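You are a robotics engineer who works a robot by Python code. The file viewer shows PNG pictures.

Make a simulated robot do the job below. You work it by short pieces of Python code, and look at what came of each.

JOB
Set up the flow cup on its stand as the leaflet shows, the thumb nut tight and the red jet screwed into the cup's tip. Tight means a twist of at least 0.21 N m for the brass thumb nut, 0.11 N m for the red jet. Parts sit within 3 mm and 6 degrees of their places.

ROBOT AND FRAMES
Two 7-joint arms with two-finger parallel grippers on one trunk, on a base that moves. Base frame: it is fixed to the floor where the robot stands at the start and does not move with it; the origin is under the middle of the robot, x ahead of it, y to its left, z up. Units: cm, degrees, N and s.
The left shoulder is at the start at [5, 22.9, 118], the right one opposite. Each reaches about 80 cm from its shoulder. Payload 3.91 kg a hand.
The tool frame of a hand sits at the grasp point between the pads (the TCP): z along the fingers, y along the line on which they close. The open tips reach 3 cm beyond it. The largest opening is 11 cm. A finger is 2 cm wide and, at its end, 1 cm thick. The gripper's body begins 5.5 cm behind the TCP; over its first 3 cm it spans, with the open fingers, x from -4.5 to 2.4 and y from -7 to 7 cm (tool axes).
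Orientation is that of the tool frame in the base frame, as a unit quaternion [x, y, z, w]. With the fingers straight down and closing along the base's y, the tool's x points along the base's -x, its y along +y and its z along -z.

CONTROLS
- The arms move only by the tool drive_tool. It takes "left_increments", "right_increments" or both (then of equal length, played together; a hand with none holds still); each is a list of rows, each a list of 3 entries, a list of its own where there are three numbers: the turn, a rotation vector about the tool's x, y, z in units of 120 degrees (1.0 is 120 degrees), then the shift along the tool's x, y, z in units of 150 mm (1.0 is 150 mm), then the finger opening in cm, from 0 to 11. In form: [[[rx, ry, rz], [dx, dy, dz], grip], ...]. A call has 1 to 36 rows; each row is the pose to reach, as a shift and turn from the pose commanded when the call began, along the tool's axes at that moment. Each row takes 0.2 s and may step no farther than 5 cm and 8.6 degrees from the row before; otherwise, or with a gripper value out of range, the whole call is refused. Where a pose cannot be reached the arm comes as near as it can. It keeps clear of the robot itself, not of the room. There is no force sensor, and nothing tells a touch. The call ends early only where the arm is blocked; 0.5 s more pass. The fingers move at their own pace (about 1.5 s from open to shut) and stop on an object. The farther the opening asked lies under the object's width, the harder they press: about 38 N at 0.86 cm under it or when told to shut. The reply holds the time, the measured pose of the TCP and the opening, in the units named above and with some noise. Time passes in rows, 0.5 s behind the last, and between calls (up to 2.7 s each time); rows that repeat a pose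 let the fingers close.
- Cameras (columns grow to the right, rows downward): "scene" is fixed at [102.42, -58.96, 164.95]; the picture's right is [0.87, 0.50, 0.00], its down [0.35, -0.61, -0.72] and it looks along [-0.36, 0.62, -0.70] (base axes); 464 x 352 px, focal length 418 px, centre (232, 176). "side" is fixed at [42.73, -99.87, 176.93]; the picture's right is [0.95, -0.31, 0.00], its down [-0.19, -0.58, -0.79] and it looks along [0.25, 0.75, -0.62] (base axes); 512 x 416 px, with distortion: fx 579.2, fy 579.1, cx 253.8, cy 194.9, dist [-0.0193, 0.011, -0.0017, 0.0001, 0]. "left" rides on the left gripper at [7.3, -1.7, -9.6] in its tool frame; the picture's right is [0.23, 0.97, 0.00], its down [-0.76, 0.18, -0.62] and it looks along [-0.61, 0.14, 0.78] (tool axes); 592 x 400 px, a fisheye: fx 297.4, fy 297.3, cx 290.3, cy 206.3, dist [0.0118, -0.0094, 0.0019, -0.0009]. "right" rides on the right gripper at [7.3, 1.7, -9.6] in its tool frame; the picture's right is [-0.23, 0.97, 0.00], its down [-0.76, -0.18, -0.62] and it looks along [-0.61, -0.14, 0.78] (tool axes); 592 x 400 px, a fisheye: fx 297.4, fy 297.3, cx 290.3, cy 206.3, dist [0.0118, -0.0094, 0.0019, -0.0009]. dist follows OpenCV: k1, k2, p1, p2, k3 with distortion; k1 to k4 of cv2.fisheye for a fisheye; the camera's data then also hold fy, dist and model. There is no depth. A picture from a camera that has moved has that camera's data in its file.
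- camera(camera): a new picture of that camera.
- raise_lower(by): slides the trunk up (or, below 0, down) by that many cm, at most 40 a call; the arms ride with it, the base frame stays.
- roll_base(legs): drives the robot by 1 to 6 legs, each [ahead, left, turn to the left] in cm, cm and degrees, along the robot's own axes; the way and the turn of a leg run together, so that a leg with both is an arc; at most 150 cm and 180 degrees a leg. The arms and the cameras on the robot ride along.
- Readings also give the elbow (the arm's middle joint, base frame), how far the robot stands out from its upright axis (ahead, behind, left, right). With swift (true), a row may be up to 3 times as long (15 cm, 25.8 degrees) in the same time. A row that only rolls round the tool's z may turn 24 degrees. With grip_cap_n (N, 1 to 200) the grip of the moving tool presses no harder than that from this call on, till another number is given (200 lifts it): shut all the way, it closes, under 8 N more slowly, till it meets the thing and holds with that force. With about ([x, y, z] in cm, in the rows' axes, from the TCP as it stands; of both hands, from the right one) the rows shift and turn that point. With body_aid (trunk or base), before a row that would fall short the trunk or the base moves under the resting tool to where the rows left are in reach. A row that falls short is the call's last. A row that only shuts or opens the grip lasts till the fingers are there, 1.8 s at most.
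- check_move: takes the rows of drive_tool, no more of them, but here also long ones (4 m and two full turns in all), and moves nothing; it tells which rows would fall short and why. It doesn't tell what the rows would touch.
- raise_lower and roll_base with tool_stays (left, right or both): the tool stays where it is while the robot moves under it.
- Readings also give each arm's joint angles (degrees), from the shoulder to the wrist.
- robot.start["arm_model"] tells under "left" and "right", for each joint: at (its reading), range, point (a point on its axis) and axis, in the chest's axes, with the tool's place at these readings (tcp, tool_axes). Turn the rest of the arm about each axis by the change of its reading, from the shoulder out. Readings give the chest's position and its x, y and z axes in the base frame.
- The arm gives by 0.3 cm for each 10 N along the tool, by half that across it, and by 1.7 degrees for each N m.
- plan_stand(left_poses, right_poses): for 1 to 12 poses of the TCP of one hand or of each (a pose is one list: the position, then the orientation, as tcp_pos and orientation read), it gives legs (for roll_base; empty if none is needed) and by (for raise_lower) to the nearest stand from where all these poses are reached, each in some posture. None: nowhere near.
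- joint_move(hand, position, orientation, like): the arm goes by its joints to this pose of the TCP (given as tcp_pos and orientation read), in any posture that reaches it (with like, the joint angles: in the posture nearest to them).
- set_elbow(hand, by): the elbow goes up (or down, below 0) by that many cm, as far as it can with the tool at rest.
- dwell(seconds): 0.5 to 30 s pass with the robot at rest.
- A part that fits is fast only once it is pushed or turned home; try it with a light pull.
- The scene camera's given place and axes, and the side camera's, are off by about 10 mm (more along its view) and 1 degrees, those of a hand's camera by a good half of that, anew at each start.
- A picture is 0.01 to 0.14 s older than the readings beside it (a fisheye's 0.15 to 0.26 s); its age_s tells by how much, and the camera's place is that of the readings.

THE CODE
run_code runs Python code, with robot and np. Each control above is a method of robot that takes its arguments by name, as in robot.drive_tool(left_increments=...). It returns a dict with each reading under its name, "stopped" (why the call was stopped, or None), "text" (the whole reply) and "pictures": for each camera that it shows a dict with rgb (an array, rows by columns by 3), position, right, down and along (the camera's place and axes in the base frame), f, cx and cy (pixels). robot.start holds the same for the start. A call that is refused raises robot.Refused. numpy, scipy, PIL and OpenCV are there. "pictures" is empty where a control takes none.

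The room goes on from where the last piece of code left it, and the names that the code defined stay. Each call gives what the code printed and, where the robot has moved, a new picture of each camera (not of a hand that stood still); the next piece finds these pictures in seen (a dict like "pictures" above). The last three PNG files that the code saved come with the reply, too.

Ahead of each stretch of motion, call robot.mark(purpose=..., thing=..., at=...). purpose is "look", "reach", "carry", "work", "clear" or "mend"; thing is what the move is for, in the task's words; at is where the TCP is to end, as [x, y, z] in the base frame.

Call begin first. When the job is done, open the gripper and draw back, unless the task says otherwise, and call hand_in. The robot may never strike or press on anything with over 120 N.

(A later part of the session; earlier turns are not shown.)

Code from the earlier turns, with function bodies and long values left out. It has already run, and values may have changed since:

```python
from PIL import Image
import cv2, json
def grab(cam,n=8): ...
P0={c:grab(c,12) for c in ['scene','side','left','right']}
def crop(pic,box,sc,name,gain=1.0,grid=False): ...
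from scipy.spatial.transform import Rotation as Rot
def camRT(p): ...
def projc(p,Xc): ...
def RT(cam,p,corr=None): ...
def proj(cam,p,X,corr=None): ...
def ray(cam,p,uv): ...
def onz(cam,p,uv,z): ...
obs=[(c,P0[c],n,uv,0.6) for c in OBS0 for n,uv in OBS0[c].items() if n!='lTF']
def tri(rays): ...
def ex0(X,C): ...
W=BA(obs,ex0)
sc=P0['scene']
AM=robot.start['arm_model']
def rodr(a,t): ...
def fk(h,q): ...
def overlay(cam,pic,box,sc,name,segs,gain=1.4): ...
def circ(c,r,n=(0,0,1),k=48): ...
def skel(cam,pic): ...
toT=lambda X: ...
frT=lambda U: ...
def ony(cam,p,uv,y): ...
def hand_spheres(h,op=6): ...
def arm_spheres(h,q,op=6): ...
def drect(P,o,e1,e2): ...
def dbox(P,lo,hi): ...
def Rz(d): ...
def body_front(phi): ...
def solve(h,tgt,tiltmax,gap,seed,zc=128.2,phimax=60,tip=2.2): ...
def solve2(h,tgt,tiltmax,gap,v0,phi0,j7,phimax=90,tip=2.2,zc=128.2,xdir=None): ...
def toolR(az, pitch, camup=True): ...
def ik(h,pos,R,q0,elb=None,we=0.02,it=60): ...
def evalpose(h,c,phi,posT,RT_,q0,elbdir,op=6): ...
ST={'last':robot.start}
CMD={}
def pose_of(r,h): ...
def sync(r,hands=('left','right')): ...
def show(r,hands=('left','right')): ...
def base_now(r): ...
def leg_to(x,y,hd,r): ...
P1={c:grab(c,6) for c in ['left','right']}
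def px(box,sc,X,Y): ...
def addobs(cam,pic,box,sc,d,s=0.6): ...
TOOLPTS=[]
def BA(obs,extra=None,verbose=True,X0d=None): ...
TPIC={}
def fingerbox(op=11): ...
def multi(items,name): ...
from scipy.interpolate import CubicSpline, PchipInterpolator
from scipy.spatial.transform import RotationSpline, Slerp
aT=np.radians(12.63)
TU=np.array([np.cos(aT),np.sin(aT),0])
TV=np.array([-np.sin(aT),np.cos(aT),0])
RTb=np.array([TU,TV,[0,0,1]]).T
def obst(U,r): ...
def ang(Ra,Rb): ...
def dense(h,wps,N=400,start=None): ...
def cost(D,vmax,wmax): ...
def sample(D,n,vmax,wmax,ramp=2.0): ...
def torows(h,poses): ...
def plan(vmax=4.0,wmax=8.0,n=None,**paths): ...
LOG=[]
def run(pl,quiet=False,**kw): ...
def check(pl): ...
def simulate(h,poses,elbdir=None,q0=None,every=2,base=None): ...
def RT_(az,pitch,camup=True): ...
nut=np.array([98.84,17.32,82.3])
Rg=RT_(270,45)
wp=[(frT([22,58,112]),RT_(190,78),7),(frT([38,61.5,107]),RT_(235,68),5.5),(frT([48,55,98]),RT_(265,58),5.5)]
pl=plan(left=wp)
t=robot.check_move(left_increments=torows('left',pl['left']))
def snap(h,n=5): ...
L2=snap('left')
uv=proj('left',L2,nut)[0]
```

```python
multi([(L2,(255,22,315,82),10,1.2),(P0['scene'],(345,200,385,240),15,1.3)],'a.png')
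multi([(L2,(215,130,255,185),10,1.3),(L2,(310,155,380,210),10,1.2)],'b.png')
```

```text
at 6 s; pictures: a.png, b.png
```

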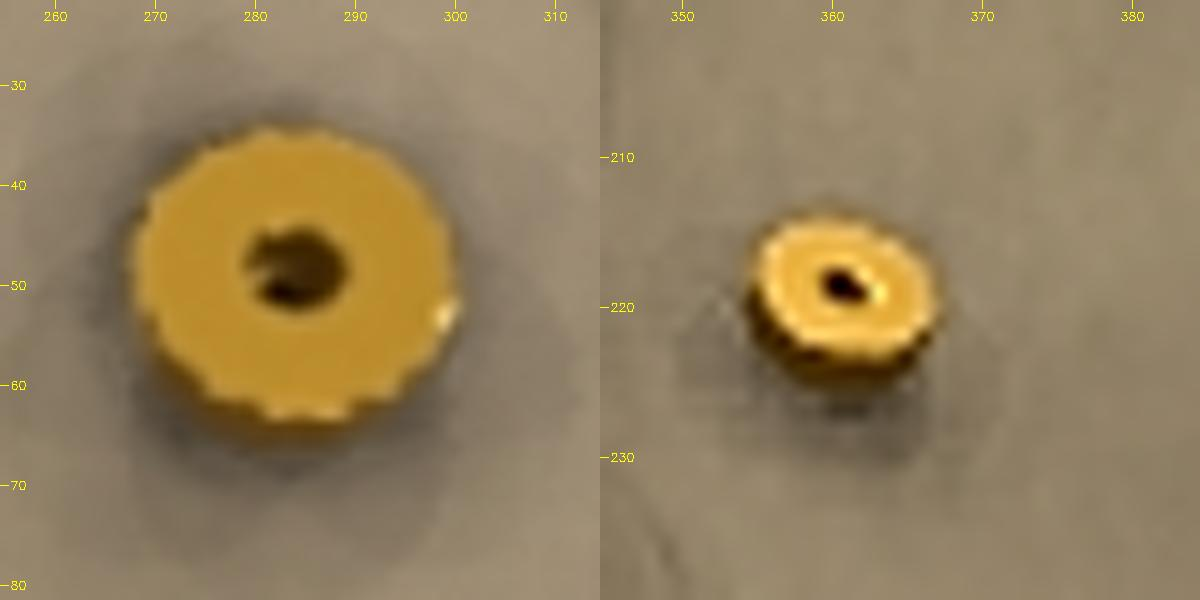

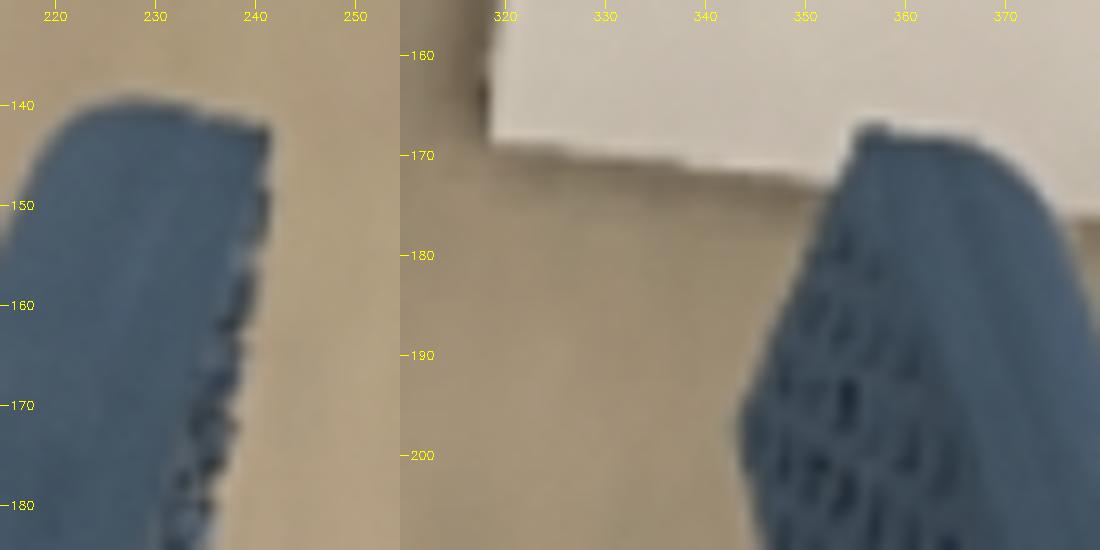

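```python
obs+= [('left',L2,'nut',(283.8,48.4),0.5),('scene',sc,'nut',(360.8,218.6),0.5),('left',L2,'lBBF',(318.4,168.7),0.6),('scene',sc,'lBBF',(344.7,188.8),0.7)]
for i,(c,Xt,uv,s_) in enumerate(TOOLPTS): TOOLPTS[i]=(c,(Xt[0]*0.96,Xt[1],Xt[2]),uv,s_)
TOOLPTS+= [('left',(0.96,-2.75,3),(241.6,141.8),.7),('left',(0.96,2.75,3),(355.2,166.8),.7),('left',(-0.96,2.75,3),(343.1,197.5),1)]
def ex1(X,C):
    z=lambda n:X[n][2]
    return np.r_[ex0(X,C),(z('lBBF')-z('lBB'))/0.1,(z('lBB')-z('tNF')-0.2)/0.2]
BA(obs,ex1,verbose=['nut','lBBF','lBB','tNF','h1','jet','cup','stud'])
for c,Xt,uv,s_ in TOOLPTS: print(c,Xt,proj(c,TPIC[c],Xt)[0]-uv)
e=onz('left',L2,[(267.5,48.5),(300,48.5),(283.8,34.2),(283.8,63.3),(279,48.4),(289,48.4)],W['nut'][2]); print(np.linalg.norm(e[::2]-e[1::2],axis=1),toT(W['nut']))
```

```text
scene [ 0.37  0.91  0.36 -0.3   0.82 -0.28] +- [0.22 0.25 0.22 0.5  0.45 0.3 ]
side [-0.26 -0.26 -0.33 -0.09  0.18 -0.95] +- [0.2  0.18 0.21 0.45 0.49 0.46]
left [ 0.44 -0.05 -0.45 -0.44 -0.08  0.11] +- [0.22 0.17 0.15 0.05 0.06 0.05]
right [-0.12  0.02  0.1   0.06 -0.2   0.8 ] +- [0.21 0.21 0.14 0.06 0.06 0.05]
nut [98.26 17.68 82.55] +- [0.1  0.15 0.24] [('le', [-0.0, -0.0]), ('sc', [-0.1, -0.0])]
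lBBF [91.05 27.56 81.24] +- [0.1  0.11 0.24] [('le', [-0.1, -0.1]), ('sc', [-0.2, -0.4])]
lBB [100.8  -13.74  81.25] +- [0.19 0.23 0.23] [('sc', [-0.1, -0.0]), ('si', [0.1, -0.1])]
tNF [ 59.81 -33.54  81.15] +- [0.14 0.17 0.19] [('sc', [0.1, 0.7]), ('si', [-0.0, -0.5]), ('ri', [0.4, -0.1]), ('le', [0.4, -1.1]), ('ri', [-0.3, 0.4])]
h1 [ 66.34 -20.55  82.06] +- [0.13 0.14 0.19] [('sc', [0.0, 0.1]), ('si', [0.1, 0.5]), ('ri', [-0.1, -0.4]), ('le', [0.5, -0.0]), ('ri', [0.1, 0.0])]
jet [67.06 -2.06 83.18] +- [0.12 0.13 0.2 ] [('sc', [0.0, 0.3]), ('si', [-0.2, 0.4]), ('ri', [-0.2, 0.5]), ('le', [-0.5, 0.6]), ('le', [0.4, -0.4]), ('ri', [0.1, -0.5])]
cup [106.82  -9.73  88.24] +- [0.21 0.36 0.43] [('sc', [0.0, -0.1]), ('si', [0.0, 0.1])]
stud [64.79 13.7  98.34] +- [0.16 0.37 0.32] [('sc', [-0.0, 0.1]), ('si', [-0.0, -0.1])]
left (0.96, -5.5, 3) [ 0.36 -0.52]
left (-0.96, -5.5, 3) [-0.52  1.32]
left (0.96, 5.5, 3) [ 0.32 -0.28]
left (-0.96, 5.5, 3) [-0.1   0.62]
right (0.96, -5.5, 3) [ 0.05 -0.04]
right (-0.96, -5.5, 3) [0.31 0.6 ]
right (0.96, 5.5, 3) [-0.17 -0.62]
right (-0.96, 5.5, 3) [-0.08 -0.04]
left (0.96, -2.75, 3) [0.92 0.49]
left (0.96, 2.75, 3) [-0.5  -0.19]
left (-0.96, 2.75, 3) [-1.14 -0.16]
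[3.13 3.18 0.96] [48.63 41.76 82.55]
at 6 s; pictures: none, as the robot has not moved
```

```python
Rg=RT_(270,50); nutmid=W['nut']-[0,0,0.45]
def offs(h):   # measured TCP (by the camera's data) minus the commanded one
    p=robot.camera(camera=h)['pictures'][h]; Rc,t=camRT(p); Rt0,t0=camRT(TPIC[h]); R=Rc@Rt0.T; return t-R@t0,R
pm,Rm=offs('left'); print(pm-CMD['left'][0],np.degrees(Rot.from_matrix(CMD['left'][1].T@Rm).as_rotvec()))
gp=nutmid-Rg@np.array([-0.43,0,2.53]); print(gp)
pre=gp-2.5*Rg[:,2]+[0,0,1.2]
pl=plan(left=[(pre,Rg,5.5)],vmax=3); simulate('left',pl['left']); simulate('left',[(gp,Rg,5.5)])
r=run(pl); L3=snap('left'); print(proj('left',L3,W['nut']))
pm,Rm=offs('left'); print(pm-CMD['left'][0],np.degrees(Rot.from_matrix(CMD['left'][1].T@Rm).as_rotvec()))
crop(L3,(200,60,420,230),5,'a.png',1.2,10)
```

```text
[-0.11  0.38 -0.03] [0.17 0.28 0.05]
[97.98 18.94 84.32]
0 [48. 54. 97.] [ 74.  79. -79.  59. -59.  73. -73.] 0.0 {'leaf': 4.8, 'nb': 5.6, 'wall': 6.4} [ 21.  77. 116.]
2 [48. 51. 94.] [ 70.  75. -80.  57. -55.  65. -74.] 0.0 {'leaf': 4.2, 'strut': 6.0, 'nb': 5.7, 'wall': 6.3} [ 22.  75. 115.]
4 [49. 47. 90.] [ 65.  68. -80.  52. -50.  58. -76.] 0.0 {'leaf': 5.0, 'strut': 2.6, 'nb': 7.0, 'wall': 6.3, 'table': 5.8} [ 23.  72. 113.]
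6 [49. 45. 87.] [ 63.  64. -80.  49. -48.  56. -78.] 0.0 {'leaf': 4.9, 'strut': 1.9, 'nb': 8.1, 'wall': 6.3, 'table': 3.8} [ 23.  70. 112.]
0 [49. 43. 84.] [ 61.  59. -81.  42. -45.  54. -82.] 0.0 {'leaf': 3.9, 'strut': 0.9, 'wall': 6.3, 'table': 0.6} [ 23.  68. 110.]
t 8.3 stopped None chest [22.97, 10.24, 118.21] base [22.86, 10.38, -36.0]
left [97.48 20.67 87.43] err [-0.15  0.16 -0.  ] rot err(tool) [ 0.05 -0.09 -0.39] open 5.49 q [61.5, 65.1, -78.4, 50.2, -48.4, 55.4, -76.9] elbT [ 23.29  70.44 111.47]
cam in tool [ 7.26 -1.7  -9.56] in cmd [ 7.11 -1.63 -9.66]
[[293.66 155.19]]
[ 0.02  0.34 -0.06] [-0.1  -0.14 -0.25]
at 8 s; pictures: scene, left, side, a.png
```

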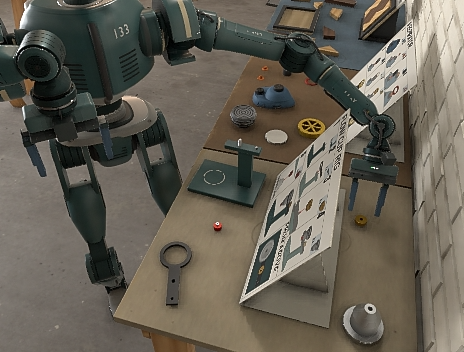

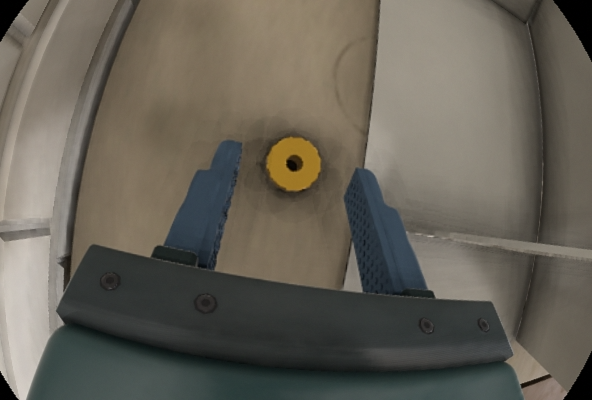

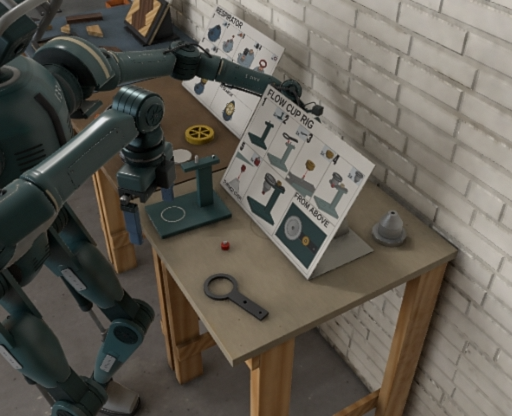

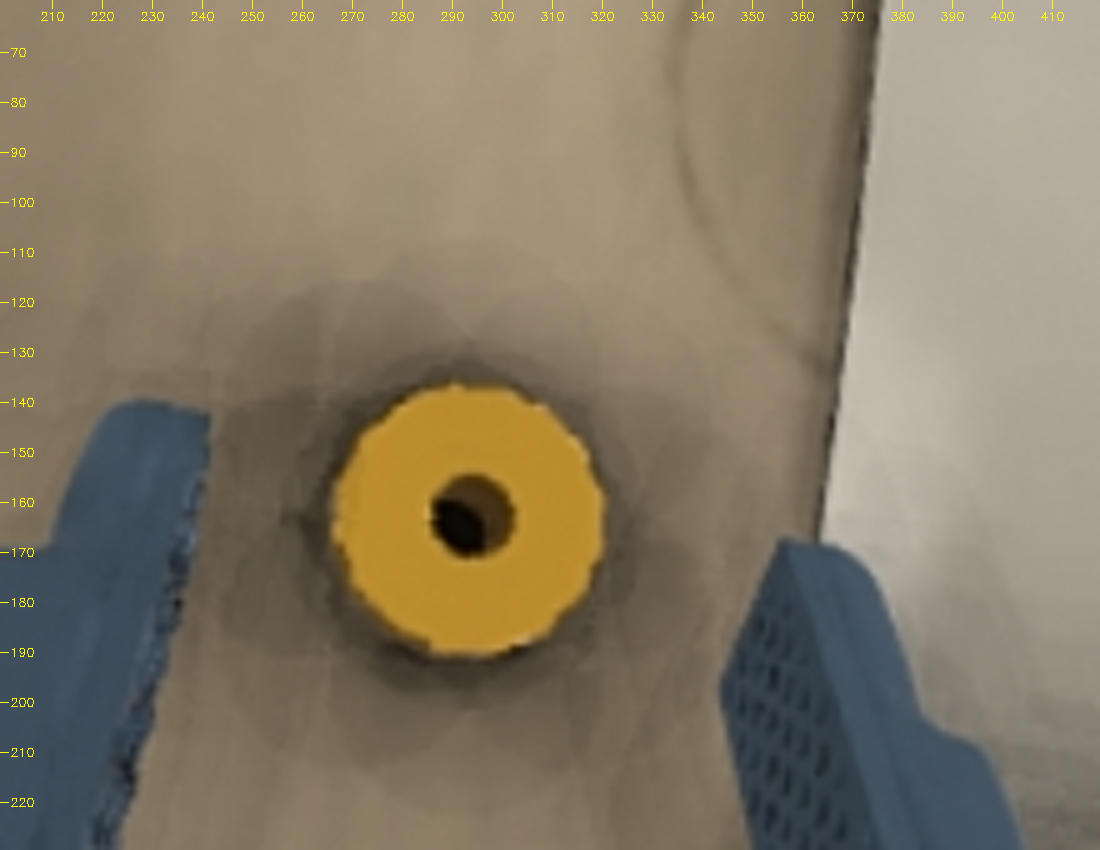

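```python
def blobcenter(pic,box,mask_fn,up=8):
    x0,y0,x1,y1=box; a=cv2.resize(pic['rgb'][y0:y1,x0:x1].astype(np.float32),None,fx=up,fy=up,interpolation=cv2.INTER_CUBIC)
    m=mask_fn(a).astype(np.uint8); cs,_=cv2.findContours(m,cv2.RETR_EXTERNAL,cv2.CHAIN_APPROX_NONE); c=max(cs,key=cv2.contourArea)[:,0].astype(float)
    return (c+0.5)/up-0.5+[x0,y0]
def fitcirc(P):
    A=np.c_[2*P[:,:2],np.ones(len(P))]; s=np.linalg.lstsq(A,(P[:,:2]**2).sum(1),rcond=None)[0]; return s[:2],np.sqrt(s[2]+s[:2]@s[:2])
yel=lambda a:(a[...,0]-a[...,2]>62)&(a[...,0]>105)
c3=blobcenter(L3,(255,125,335,200),yel); c2=blobcenter(L2,(255,22,315,82),yel)
for z in (82.3,82.6,83,83.4): print(z,fitcirc(onz('left',L3,c3,z)),fitcirc(onz('left',L2,c2,z)),onz('scene',sc,(360.8,218.6),z))
obs.append(('left',L3,'nut',(293.6,162.6),0.5))
BA(obs,ex1,verbose=['nut','lBBF','lBB','tNF','h1','jet','cup','stud'])
print(L2['nz'],L3['nz'])
```

```text
82.3 (array([98.04, 18.03]), np.float64(1.5840209731732484)) (array([98.2 , 17.57]), np.float64(1.591658192632261)) [98.28 17.92 82.3 ]
82.6 (array([98.07, 18.1 ]), np.float64(1.5559655644436388)) (array([98.19, 17.71]), np.float64(1.5742959082785728)) [98.29 17.64 82.6 ]
83 (array([98.1 , 18.18]), np.float64(1.5185583528021132)) (array([98.16, 17.89]), np.float64(1.551146195807056)) [98.31 17.26 83.  ]
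83.4 (array([98.14, 18.27]), np.float64(1.4811511411531741)) (array([98.14, 18.07]), np.float64(1.5279964833354776)) [98.33 16.88 83.4 ]
scene [ 0.38  0.97  0.16 -0.41  0.65 -0.21] +- [0.21 0.26 0.21 0.52 0.43 0.29]
side [-0.18 -0.27 -0.44 -0.11  0.18 -0.76] +- [0.2  0.18 0.2  0.45 0.49 0.45]
left [ 0.18  0.   -0.46 -0.45 -0.15  0.11] +- [0.2  0.17 0.14 0.05 0.05 0.05]
right [-0.2   0.19  0.14  0.01 -0.21  0.79] +- [0.22 0.21 0.14 0.06 0.06 0.05]
nut [98.15 18.   82.75] +- [0.07 0.11 0.24] [('le', [-0.1, 0.4]), ('sc', [-0.1, -0.4]), ('le', [0.0, -0.3])]
lBBF [91.01 27.73 81.42] +- [0.09 0.1  0.23] [('le', [-0.0, -0.0]), ('sc', [-0.0, -0.2])]
lBB [100.79 -13.54  81.44] +- [0.18 0.22 0.22] [('sc', [-0.1, 0.0]), ('si', [0.1, -0.1])]
tNF [ 59.88 -33.41  81.31] +- [0.14 0.16 0.18] [('sc', [0.0, 0.5]), ('si', [-0.1, -0.5]), ('ri', [0.3, -0.0]), ('le', [0.5, -1.0]), ('ri', [-0.3, 0.4])]
h1 [ 66.38 -20.45  82.23] +- [0.13 0.14 0.18] [('sc', [0.0, 0.1]), ('si', [0.1, 0.5]), ('ri', [-0.1, -0.4]), ('le', [0.4, -0.0]), ('ri', [0.1, -0.0])]
jet [67.07 -2.   83.38] +- [0.12 0.13 0.19] [('sc', [-0.0, 0.3]), ('si', [-0.2, 0.5]), ('ri', [-0.2, 0.5]), ('le', [-0.5, 0.5]), ('le', [0.3, -0.4]), ('ri', [0.1, -0.5])]
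cup [106.77  -9.56  88.47] +- [0.2  0.35 0.42] [('sc', [0.0, -0.0]), ('si', [0.0, 0.0])]
stud [64.75 13.69 98.55] +- [0.16 0.37 0.31] [('sc', [-0.0, 0.1]), ('si', [-0.0, -0.1])]
[-0.08 -0.01 -0.01 -0.01  0.05  0.03] [ 0.06  0.   -0.    0.   -0.1  -0.01]
at 8 s; pictures: none, as the robot has not moved
```

```python
def toolpose(h,p):
    Rc,t=camRT(p); Rt0,t0=camRT(TPIC[h]); R=Rc@Rt0.T; return t-R@t0,R
def intool(h,p,X):
    tp,R=toolpose(h,p); return (np.array(X)-tp)@R
cN,rN=fitcirc(onz('left',L3,c3,82.65)); Xt=intool('left',L3,np.r_[cN,82.65-0.45]); print(Xt)
gp=CMD['left'][0]+CMD['left'][1]@(Xt-np.array([-0.43,0,2.53])); print(gp)
pl=plan(left=[(gp,None,5.0)],vmax=1.3)
pl['left'].append((gp,CMD['left'][1],0.0))
r=run(pl,grip_cap_n=30); L4=snap('left')
crop(L4,(200,100,420,270),5,'a.png',1.2,10)
crop(grab('scene',4),(330,150,410,240),10,'b.png',1.3,10)
```

```text
[-1.2   0.17  5.74]
[97.78 19.04 84.48]
t 10.2 stopped None chest [23.07, 10.26, 118.2] base [22.86, 10.38, -36.0]
left [97.69 19.23 84.91] err [-0.09  0.19  0.43] rot err(tool) [ 0.27  0.31 -0.16] open 2.89 q [59.2, 60.6, -77.5, 44.9, -47.2, 54.2, -79.7] elbT [ 23.38  68.56 110.  ]
cam in tool [ 7.19 -1.71 -9.73] in cmd [  7.24  -1.63 -10.24]
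at 10 s; pictures: scene, left, side, a.png, b.png
```

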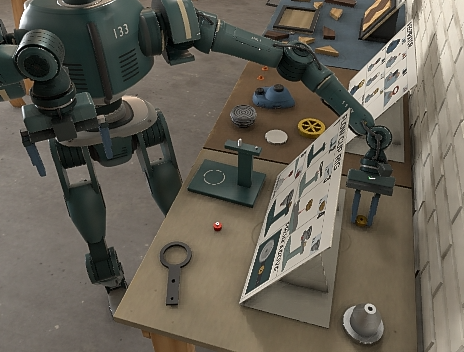

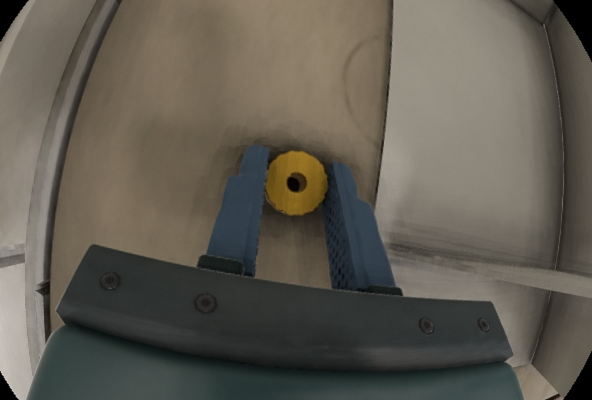

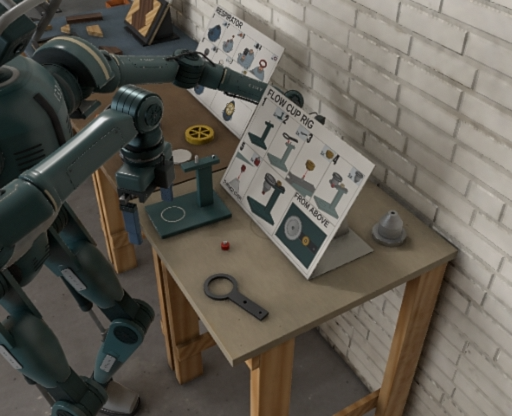

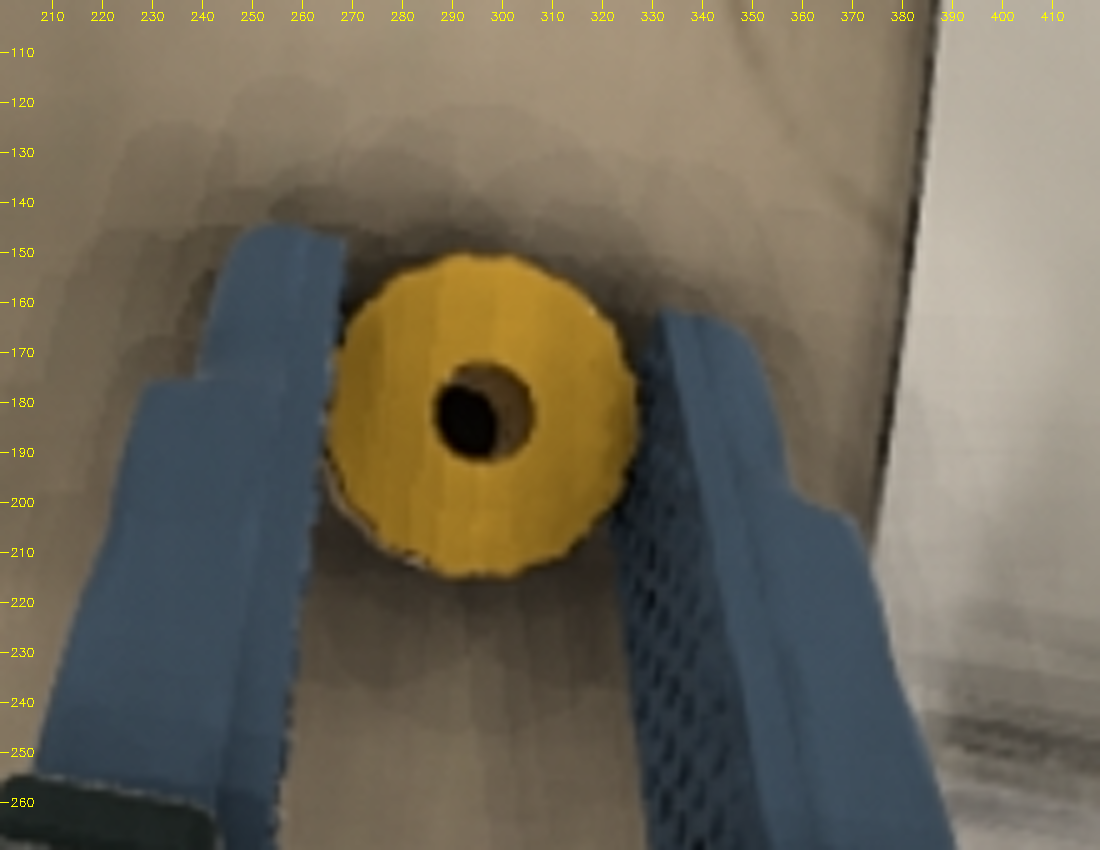

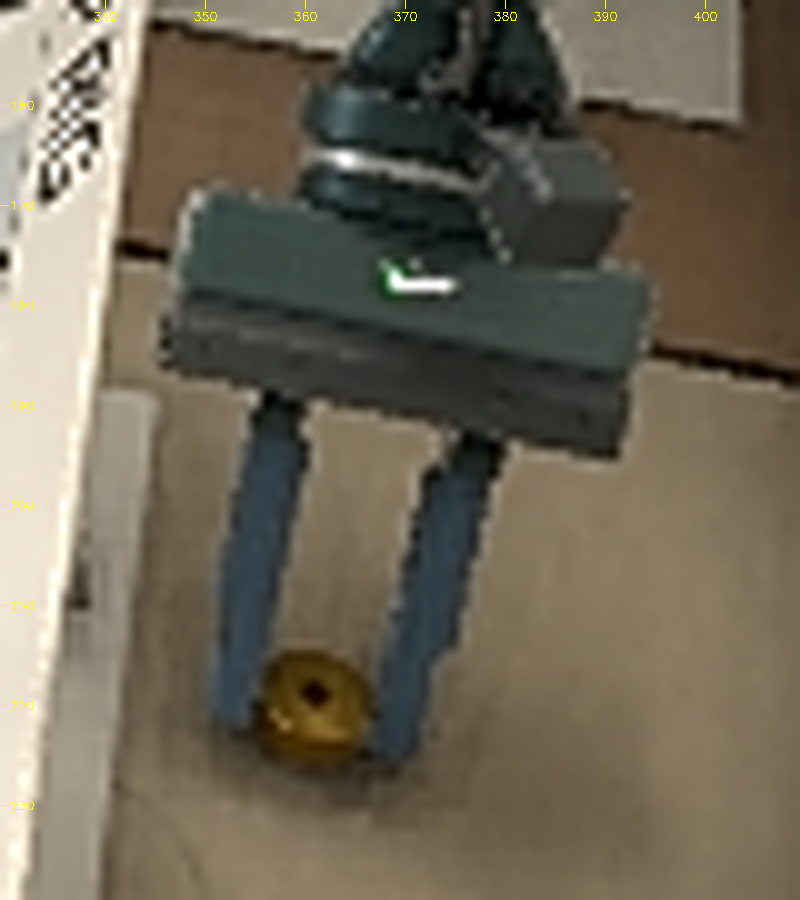

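```python
p0=CMD['left'][0]
wp=[(p0+[0,0,3.5]+1.5*TV,None,0),(frT([48.5,54,96]),None,0),(frT([39,61,106]),None,0),(frT([24,53,111]),None,0),(frT([16.5,36,112]),None,0)]
pl=plan(left=wp); print(len(pl['left'])); simulate('left',pl['left'],every=2)
print(robot.check_move(left_increments=torows('left',pl['left']))['text'])
def baseat(u,v,phi,z=118): return frT([u,v,z]),RTb@Rz(phi)
bs=baseat(-23,22,25)
armaz=np.degrees(np.arctan2(*(toT(W['h2'])-toT(W['ring']))[1::-1])); staz=np.degrees(np.arctan2(*(toT(W['bNR'])-toT(W['bNL']))[1::-1])); print(armaz,staz)
qR=ST['last']['right_joint angles']
def trial(h,seq,q0,bs,elb=None):
    q=q0
    for name,p,R,g in seq:
        print(name,end=': '); 
        import io,contextlib
        with contextlib.redirect_stdout(io.StringIO()): q=simulate(h,[(frT(p),R,g)]*4,elb,q,base=bs)
        q=simulate(h,[(frT(p),R,g)],elb,q,base=bs)
    return q
q=trial('right',[('arm pick',(9.5,10.5,84.5),RT_(armaz+180,90),5),('arm place',(16,45,100),RT_(staz+180,90),3)],qR,bs)
q=trial('right',[('arm pick',(9.5,10.5,84.5),RT_(armaz,90),5),('arm place',(16,45,100),RT_(staz,90),3)],qR,bs)
cg=np.array([51,12.8,82.7])-2.3*toolR(50,27)[:,2]
q=trial('right',[('cup pick',cg,RT_(50,27),11),('cup place',np.array([8,45.5,98])-2.3*toolR(70,-27)[:,2],RT_(70,-27,False),8.4),('jet',(7,43,90),RT_(70,0),2)],q,bs)
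```

```text
20
0 [48. 43. 85.] [ 60.  61. -78.  46. -48.  54. -79.] 0.0 {'leaf': 4.3, 'strut': 2.3, 'nb': 9.0, 'wall': 6.4, 'table': 1.7} [ 23.  69. 110.]
2 [49. 47. 91.] [ 64.  70. -78.  54. -49.  58. -75.] 0.0 {'leaf': 4.5, 'strut': 5.7, 'nb': 6.3, 'wall': 6.3, 'table': 7.1} [ 23.  73. 113.]
4 [49. 53. 95.] [ 66.  80. -77.  58. -49.  65. -76.] 0.0 {'leaf': 5.4, 'nb': 4.2, 'wall': 6.3} [ 21.  77. 116.]
6 [ 45.  58. 101.] [ 68.  92. -75.  71. -49.  68. -72.] 0.0 {'leaf': 7.3, 'nb': 4.7} [ 18.  82. 118.]
8 [ 40.  61. 105.] [ 70. 105. -73.  87. -49.  69. -67.] 0.0 {'leaf': 5.7} [ 13.  87. 121.]
10 [ 33.  60. 108.] [ 71. 115. -71. 104. -49.  66. -58.] 0.0 {'leaf': 7.0} [  9.  89. 123.]
12 [ 27.  56. 110.] [ 71. 120. -66. 120. -51.  62. -46.] 0.0 {} [  7.  90. 124.]
14 [ 22.  50. 111.] [ 67. 115. -57. 131. -57.  56. -28.] 0.0 {} [  9.  89. 124.]
16 [ 19.  43. 112.] [ 60. 101. -43. 135. -72.  58.  -4.] 0.0 {} [ 15.  85. 122.]
18 [ 17.  37. 112.] [ 60.  78. -38. 134. -88.  71.  14.] 0.0 {} [ 22.  77. 116.]
19 [ 17.  36. 112.] [ 61.  75. -38. 133. -89.  73.  15.] 0.0 {} [ 22.  75. 115.]
every row is in reach
-71.8363092120405 -3.192883846000181
arm pick: 0 [10. 10. 84.] [  79.   69. -117.  140. -123.   70.   -5.] 0.0 {'table': 0.3} [ 14. -17. 115.]
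arm place: 0 [ 16.  45. 100.] [ 96.   6. -95.  83. -84.  86. -76.] 0.0 {'stand': -0.8} [ 20.  15. 121.]
arm pick: 0 [10. 10. 84.] [ 105.   58. -146.  141. -122.   56. -171.] 1.8 {'table': 0.8} [ 18. -13. 121.]
arm place: 0 [ 16.  45. 100.] [  90.    6.  -88.   83.  -90.   92. -171.] 29.5 {'stand': -1.0} [ 20.  15. 118.]
cup pick: 0 [50. 11. 84.] [  90.   49. -146.   90. -163.   41. -171.] 37.2 {'leaf': -0.2, 'strut': 7.1, 'table': -9.7} [ 20.  -8. 116.]
cup place: 0 [ 7. 44. 97.] [  -5.   10.  -45.  106. -163.  -22. -171.] 8.0 {'table': 1.7, 'stand': -1.0} [-8. -1. 87.]
jet: 0 [ 7. 43. 90.] [ -27.  -17.  -19.  114. -116.   35.  -87.] 0.0 {'table': 4.3, 'stand': 0.7} [-24.   7.  91.]
at 10 s; pictures: scene, side
```

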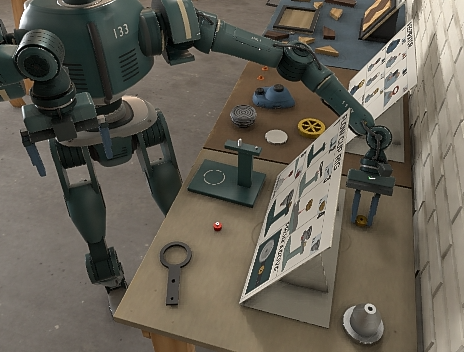

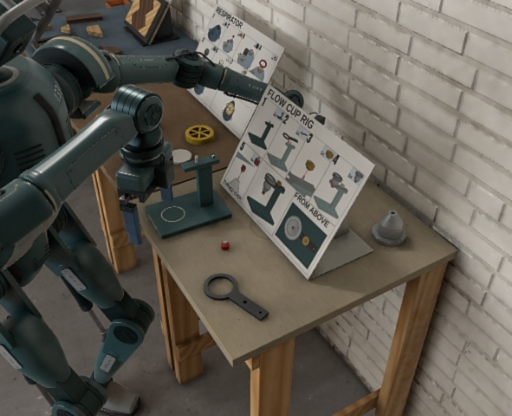

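```python
robot.mark(purpose='carry',thing='brass thumb nut',at=frT([16.5,36,112]).tolist())
r=run(pl); L5=snap('left')
pm,Rm=offs('left'); print(pm-CMD['left'][0],np.degrees(Rot.from_matrix(CMD['left'][1].T@Rm).as_rotvec()))
crop(L5,(200,100,420,270),5,'a.png',1.2,10)
```

```text
t 14.7 stopped None chest [23.17, 10.21, 118.45] base [22.86, 10.38, -36.0]
left [ 67.85   5.11 112.2 ] err [-0.32  0.08  0.2 ] rot err(tool) [ 0.24  0.05 -0.25] open 2.89 q [62.8, 76.2, -40.8, 134.4, -89.1, 72.0, 16.1] elbT [ 22.11  76.07 115.98]
cam in tool [ 7.1  -1.74 -9.55] in cmd [ 7.1  -1.44 -9.81]
[-0.15  0.41  0.04] [ 0.11 -0.13 -0.2 ]
at 15 s; pictures: scene, left, side, a.png
```

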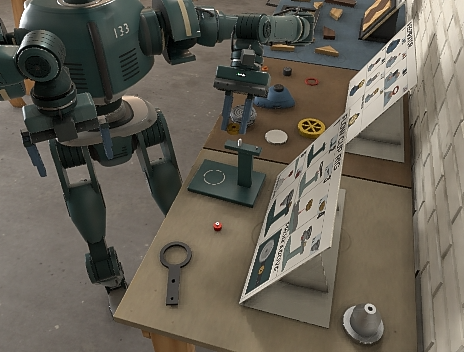

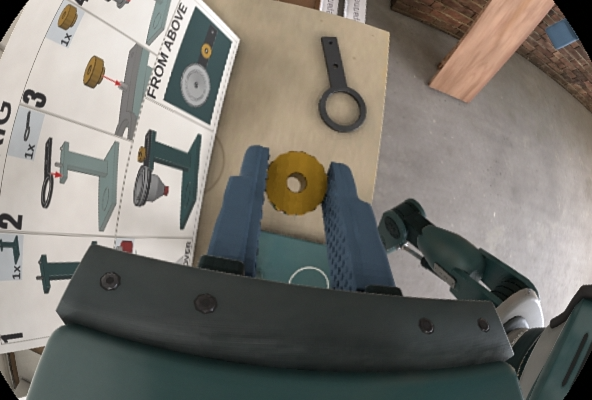

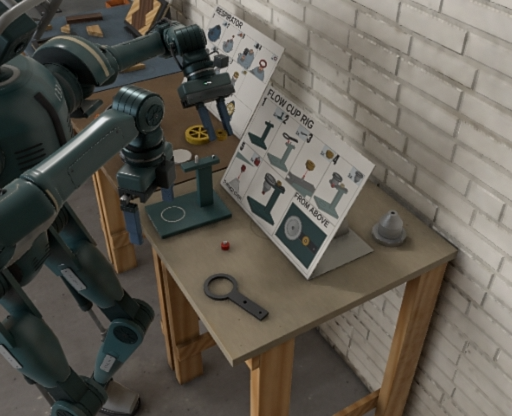

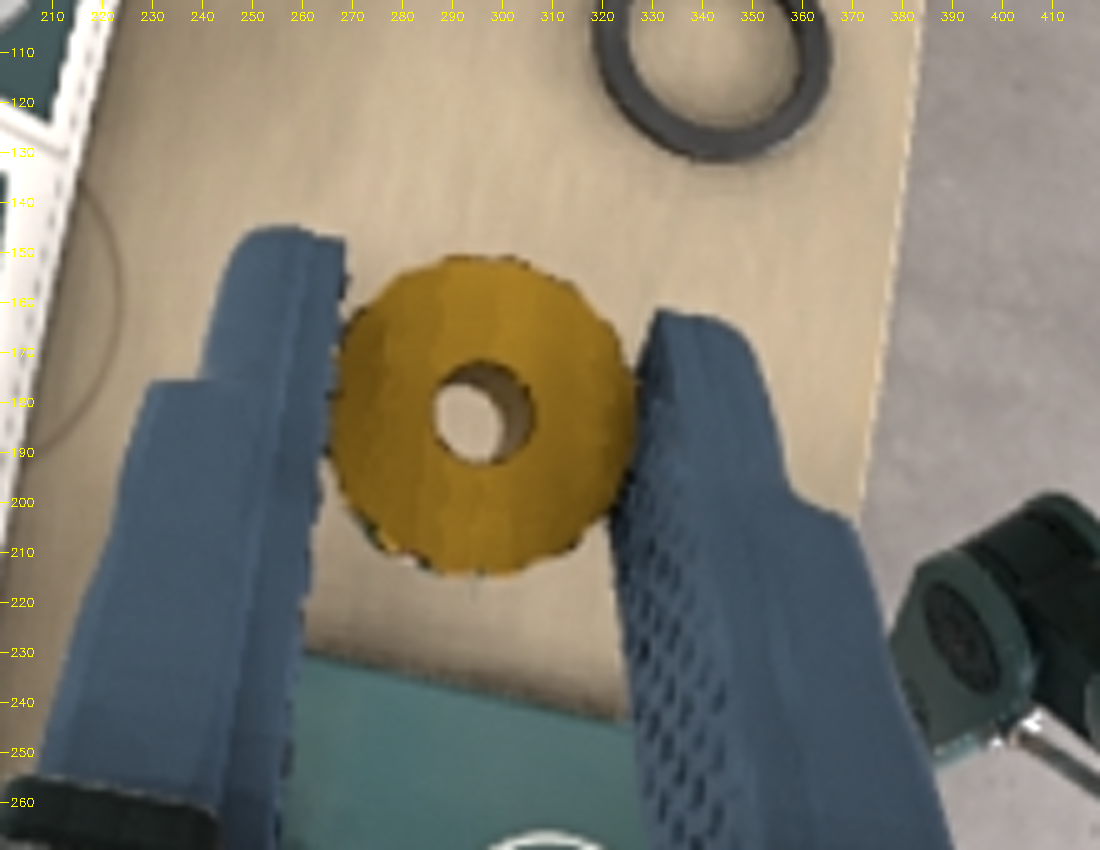

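```python
# rectify the leaflet from this view
o=frT([25.0,52.4,81.9]); e1=-TV*42.2; e2=TU*15.7+np.array([0,0,25.9])
gx,gy=np.meshgrid(np.linspace(0,1,1260),np.linspace(1,0,900))
Xg=o+gx[...,None]*e1+gy[...,None]*e2
uv=proj('left',L5,Xg.reshape(-1,3)).reshape(900,1260,2).astype(np.float32)
Image.fromarray(np.clip(cv2.remap(L5['rgb'].astype(np.float32),uv[...,0],uv[...,1],cv2.INTER_CUBIC)*1.1,0,255).astype(np.uint8)).save('a.png')
crop(L5,(230,20,400,140),7,'b.png',1.2,10)
print({n:proj('left',L5,W[n])[0].round(1).tolist() for n in ('h1','h2','ring','tNF','lB')})
```

```text
{'h1': [337.6, 65.0], 'h2': [333.2, 42.1], 'ring': [345.1, 107.4], 'tNF': [390.8, 32.7], 'lB': [243.0, 38.5]}
at 15 s; pictures: a.png, b.png
```

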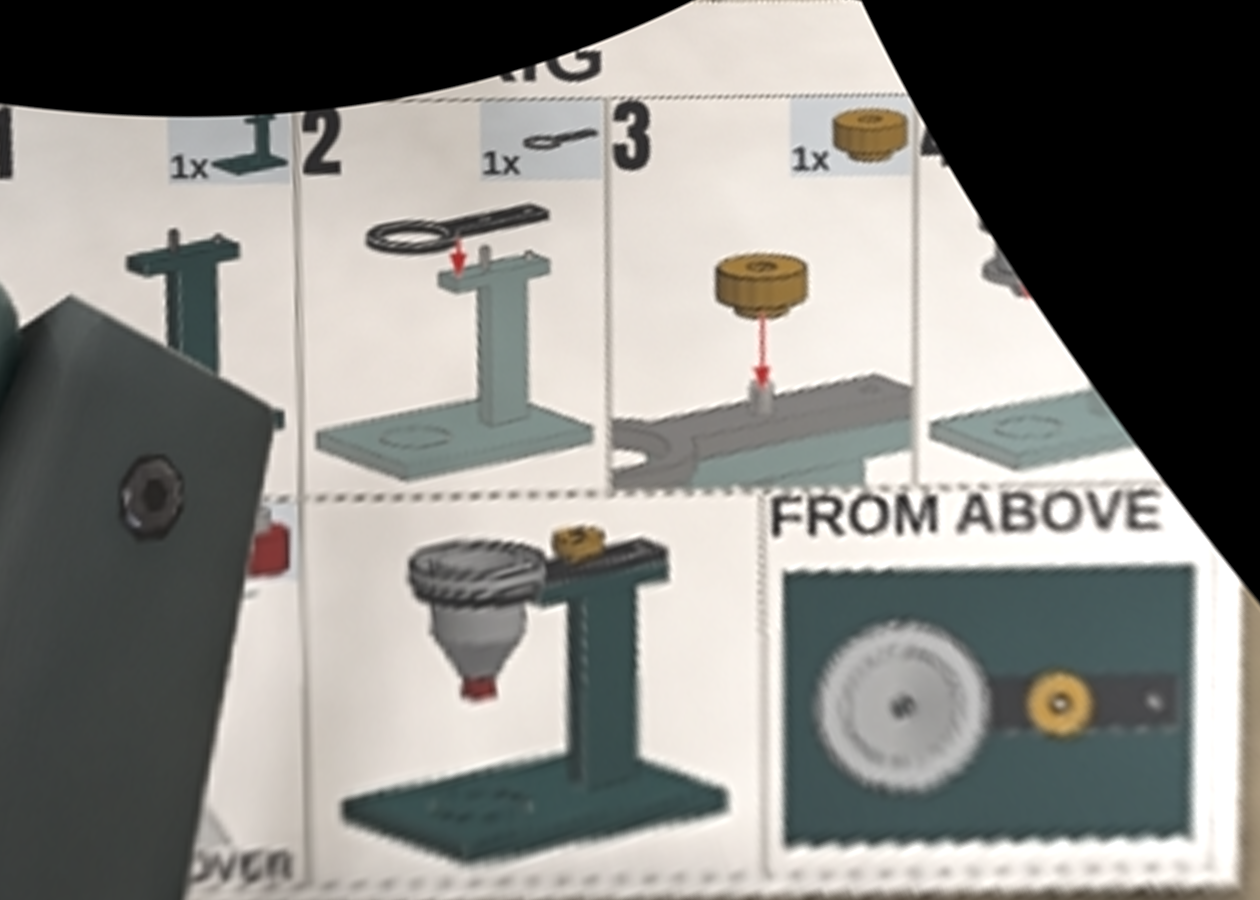

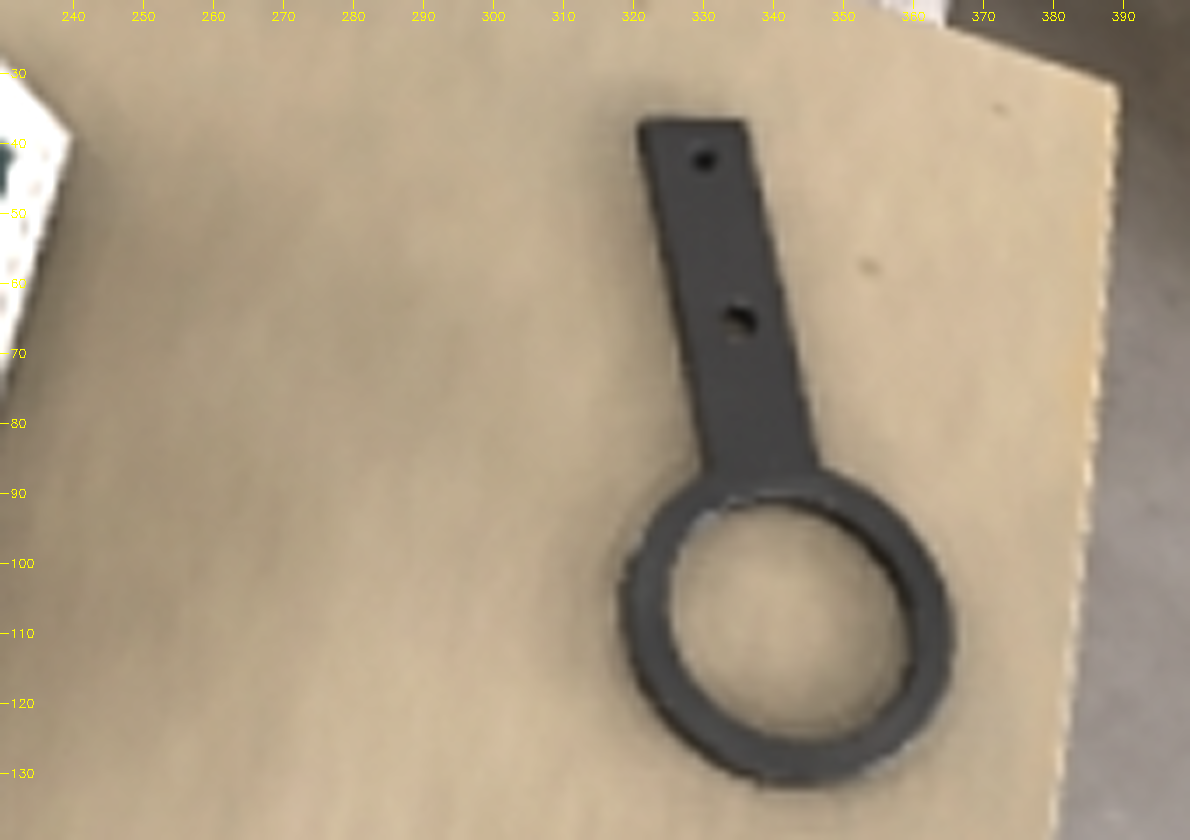

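```python
addobs('left',L5,(230,20),7,dict(h1=(739,320),h2=(704,160),ring=(789,618),tNF=(1118,87),lB=(72,135)))
obs.append(('left',L4,'nut',(296,182.3),2.0))
TOOLPTS+=[('left',(0.96,-1.445,3),(268.7,147),1),('left',(0.96,1.445,3),(331,161),1)]
BA(obs,ex1,verbose=['nut','lBBF','tNF','h1','h2','ring','jet','cup','stud','pin'])
for p in (P0['left'],P1['left'],L2,L3,L4,L5,P0['right'],P1['right']): print(p['nz'])
for c,Xt,uv,s_ in TOOLPTS: print(c,Xt,proj(c,TPIC[c],Xt)[0]-uv)
print(toolpose('left',L4))
```

```text
scene [ 0.42  0.91  0.04 -0.18  0.67 -0.15] +- [0.21 0.24 0.2  0.47 0.43 0.29]
side [-0.13 -0.3  -0.54 -0.01  0.2  -0.76] +- [0.2  0.18 0.2  0.45 0.49 0.45]
left [ 0.1   0.22 -0.42 -0.51 -0.17  0.13] +- [0.14 0.14 0.13 0.04 0.04 0.05]
right [-0.21  0.39  0.13 -0.04 -0.21  0.79] +- [0.2  0.21 0.13 0.06 0.05 0.05]
nut [98.12 18.1  82.92] +- [0.06 0.08 0.24] [('le', [-0.1, 0.4]), ('sc', [-0.3, -0.6]), ('le', [0.0, -0.2]), ('le', [-0.5, -1.9])]
lBBF [91.   27.75 81.52] +- [0.09 0.09 0.21] [('le', [-0.1, -0.0]), ('sc', [-0.2, -0.0])]
tNF [ 59.99 -33.3   81.33] +- [0.12 0.15 0.15] [('sc', [-0.2, 0.4]), ('si', [-0.1, -0.7]), ('ri', [0.2, 0.1]), ('le', [0.1, -0.8]), ('ri', [-0.3, 0.5]), ('le', [-0.4, 0.4])]
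h1 [ 66.5  -20.31  82.17] +- [0.1  0.12 0.15] [('sc', [0.1, 0.2]), ('si', [0.1, 0.6]), ('ri', [-0.1, -0.5]), ('le', [0.3, -0.0]), ('ri', [0.1, -0.1]), ('le', [-0.0, -0.1])]
h2 [ 68.75 -24.09  82.19] +- [0.11 0.13 0.15] [('sc', [0.1, -0.0]), ('si', [0.3, 0.4]), ('ri', [-0.1, -0.3]), ('le', [0.2, 0.1]), ('ri', [0.4, -0.1]), ('le', [0.4, -0.1])]
ring [ 62.72 -14.03  81.93] +- [0.1  0.11 0.16] [('sc', [-0.1, -0.4]), ('si', [-0.1, 0.5]), ('ri', [0.1, 0.9]), ('le', [-0.5, 0.4]), ('ri', [0.5, -0.6]), ('le', [0.3, -0.1])]
jet [67.14 -1.85 83.38] +- [0.11 0.11 0.17] [('sc', [0.0, 0.3]), ('si', [-0.2, 0.4]), ('ri', [-0.2, 0.5]), ('le', [-0.4, 0.6]), ('le', [0.4, -0.4]), ('ri', [0.1, -0.4])]
cup [106.86  -9.41  88.57] +- [0.19 0.34 0.4 ] [('sc', [-0.0, 0.0]), ('si', [-0.0, -0.0])]
stud [64.79 13.8  98.57] +- [0.15 0.36 0.3 ] [('sc', [-0.0, 0.1]), ('si', [-0.0, -0.1])]
pin [69.09 14.53 97.22] +- [0.15 0.37 0.31] [('sc', [-0.0, 0.2]), ('si', [-0.1, -0.1])]
[-0.04 -0.16  0.07 -0.04  0.01 -0.01]
[ 0.26  0.14 -0.18  0.02 -0.11 -0.05]
[-0.08 -0.03 -0.02 -0.03  0.05  0.03]
[ 0.03  0.01  0.    0.01 -0.04 -0.01]
[ 0.02 -0.01 -0.   -0.01 -0.03 -0.  ]
[ 0.    0.07  0.04  0.04 -0.01  0.  ]
[-0.17 -0.1   0.08 -0.02  0.07  0.05]
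[ 0.11  0.16 -0.02  0.04 -0.03 -0.05]
left (0.96, -5.5, 3) [ 0.05 -0.55]
left (-0.96, -5.5, 3) [-0.85  1.34]
left (0.96, 5.5, 3) [ 0.4  -0.28]
left (-0.96, 5.5, 3) [-0.15  0.51]
right (0.96, -5.5, 3) [ 0.   -0.14]
right (-0.96, -5.5, 3) [0.21 0.52]
right (0.96, 5.5, 3) [-0.15 -0.47]
right (-0.96, 5.5, 3) [-0.24 -0.04]
left (0.96, -2.75, 3) [0.9  0.51]
left (0.96, 2.75, 3) [-0.33 -0.15]
left (-0.96, 2.75, 3) [-1.1  -0.21]
left (0.96, -1.445, 3) [1.43 0.81]
left (0.96, 1.445, 3) [-1.35 -0.27]
(array([97.82, 19.56, 84.94]), array([[ 0.17, -0.97,  0.14],
       [-0.74, -0.22, -0.63],
       [ 0.65, -0.  , -0.76]]))
at 15 s; pictures: none, as the robot has not moved
```

```python
A=frT([-31,35.5,0]); leg=leg_to(A[0],A[1],12.63+10,ST['last']); print(leg)
robot.mark(purpose='reach',thing='ring arm',at=[66.5,-20.3,84.8])
r=robot.roll_base(legs=[leg]); ST['last']=r
def resync(hands=('left','right')):
    r=ST['last']
    for h in hands:
        pm,Rm=offs(h); p,R=pose_of(r,h)
        CMD[h]=[0.65*pm+0.35*p,Slerp([0,1],Rot.from_matrix([Rm,R]))(0.35).as_matrix(),CMD[h][2]]
resync(); show(r); print(toT(r['chest position']),r['trunk travel left (down, up)'])
L6=snap('left'); R2=snap('right')
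crop(R2,(0,0,592,400),2,'a.png',1.1,20); crop(L6,(0,0,592,400),2,'b.png',1.1,20)
```

```text
[0.6641888041289642, -16.816891085091072, 58.63]
t 17.8 stopped None chest [22.28, -5.94, 118.34] base [22.31, -5.82, 24.7]
left [ 48.45  30.64 111.91] err [ 0.05 -0.17 -0.08] rot err(tool) [-0.09  0.05  0.05] open 2.89 q [62.7, 76.3, -40.8, 134.4, -89.1, 71.9, 16.0] elbT [-28.9   89.53 115.72]
right [ 63.47   1.02 114.93] err [0.16 0.04 0.08] rot err(tool) [0.04 0.02 0.05] open 11.02 q [109.6, 34.3, -84.8, 105.3, -69.8, 100.9, -106.2] elbT [  6.85   3.97 127.48]
[-30.68  35.33 118.34] [-40.4, 9.9]
cam in tool [ 7.36 -1.71 -9.71] in cmd [ 7.38 -1.57 -9.59]
cam in tool [ 7.36  1.66 -9.49] in cmd [ 7.19  1.65 -9.57]
at 18 s; pictures: scene, right, left, side, a.png, b.png
```

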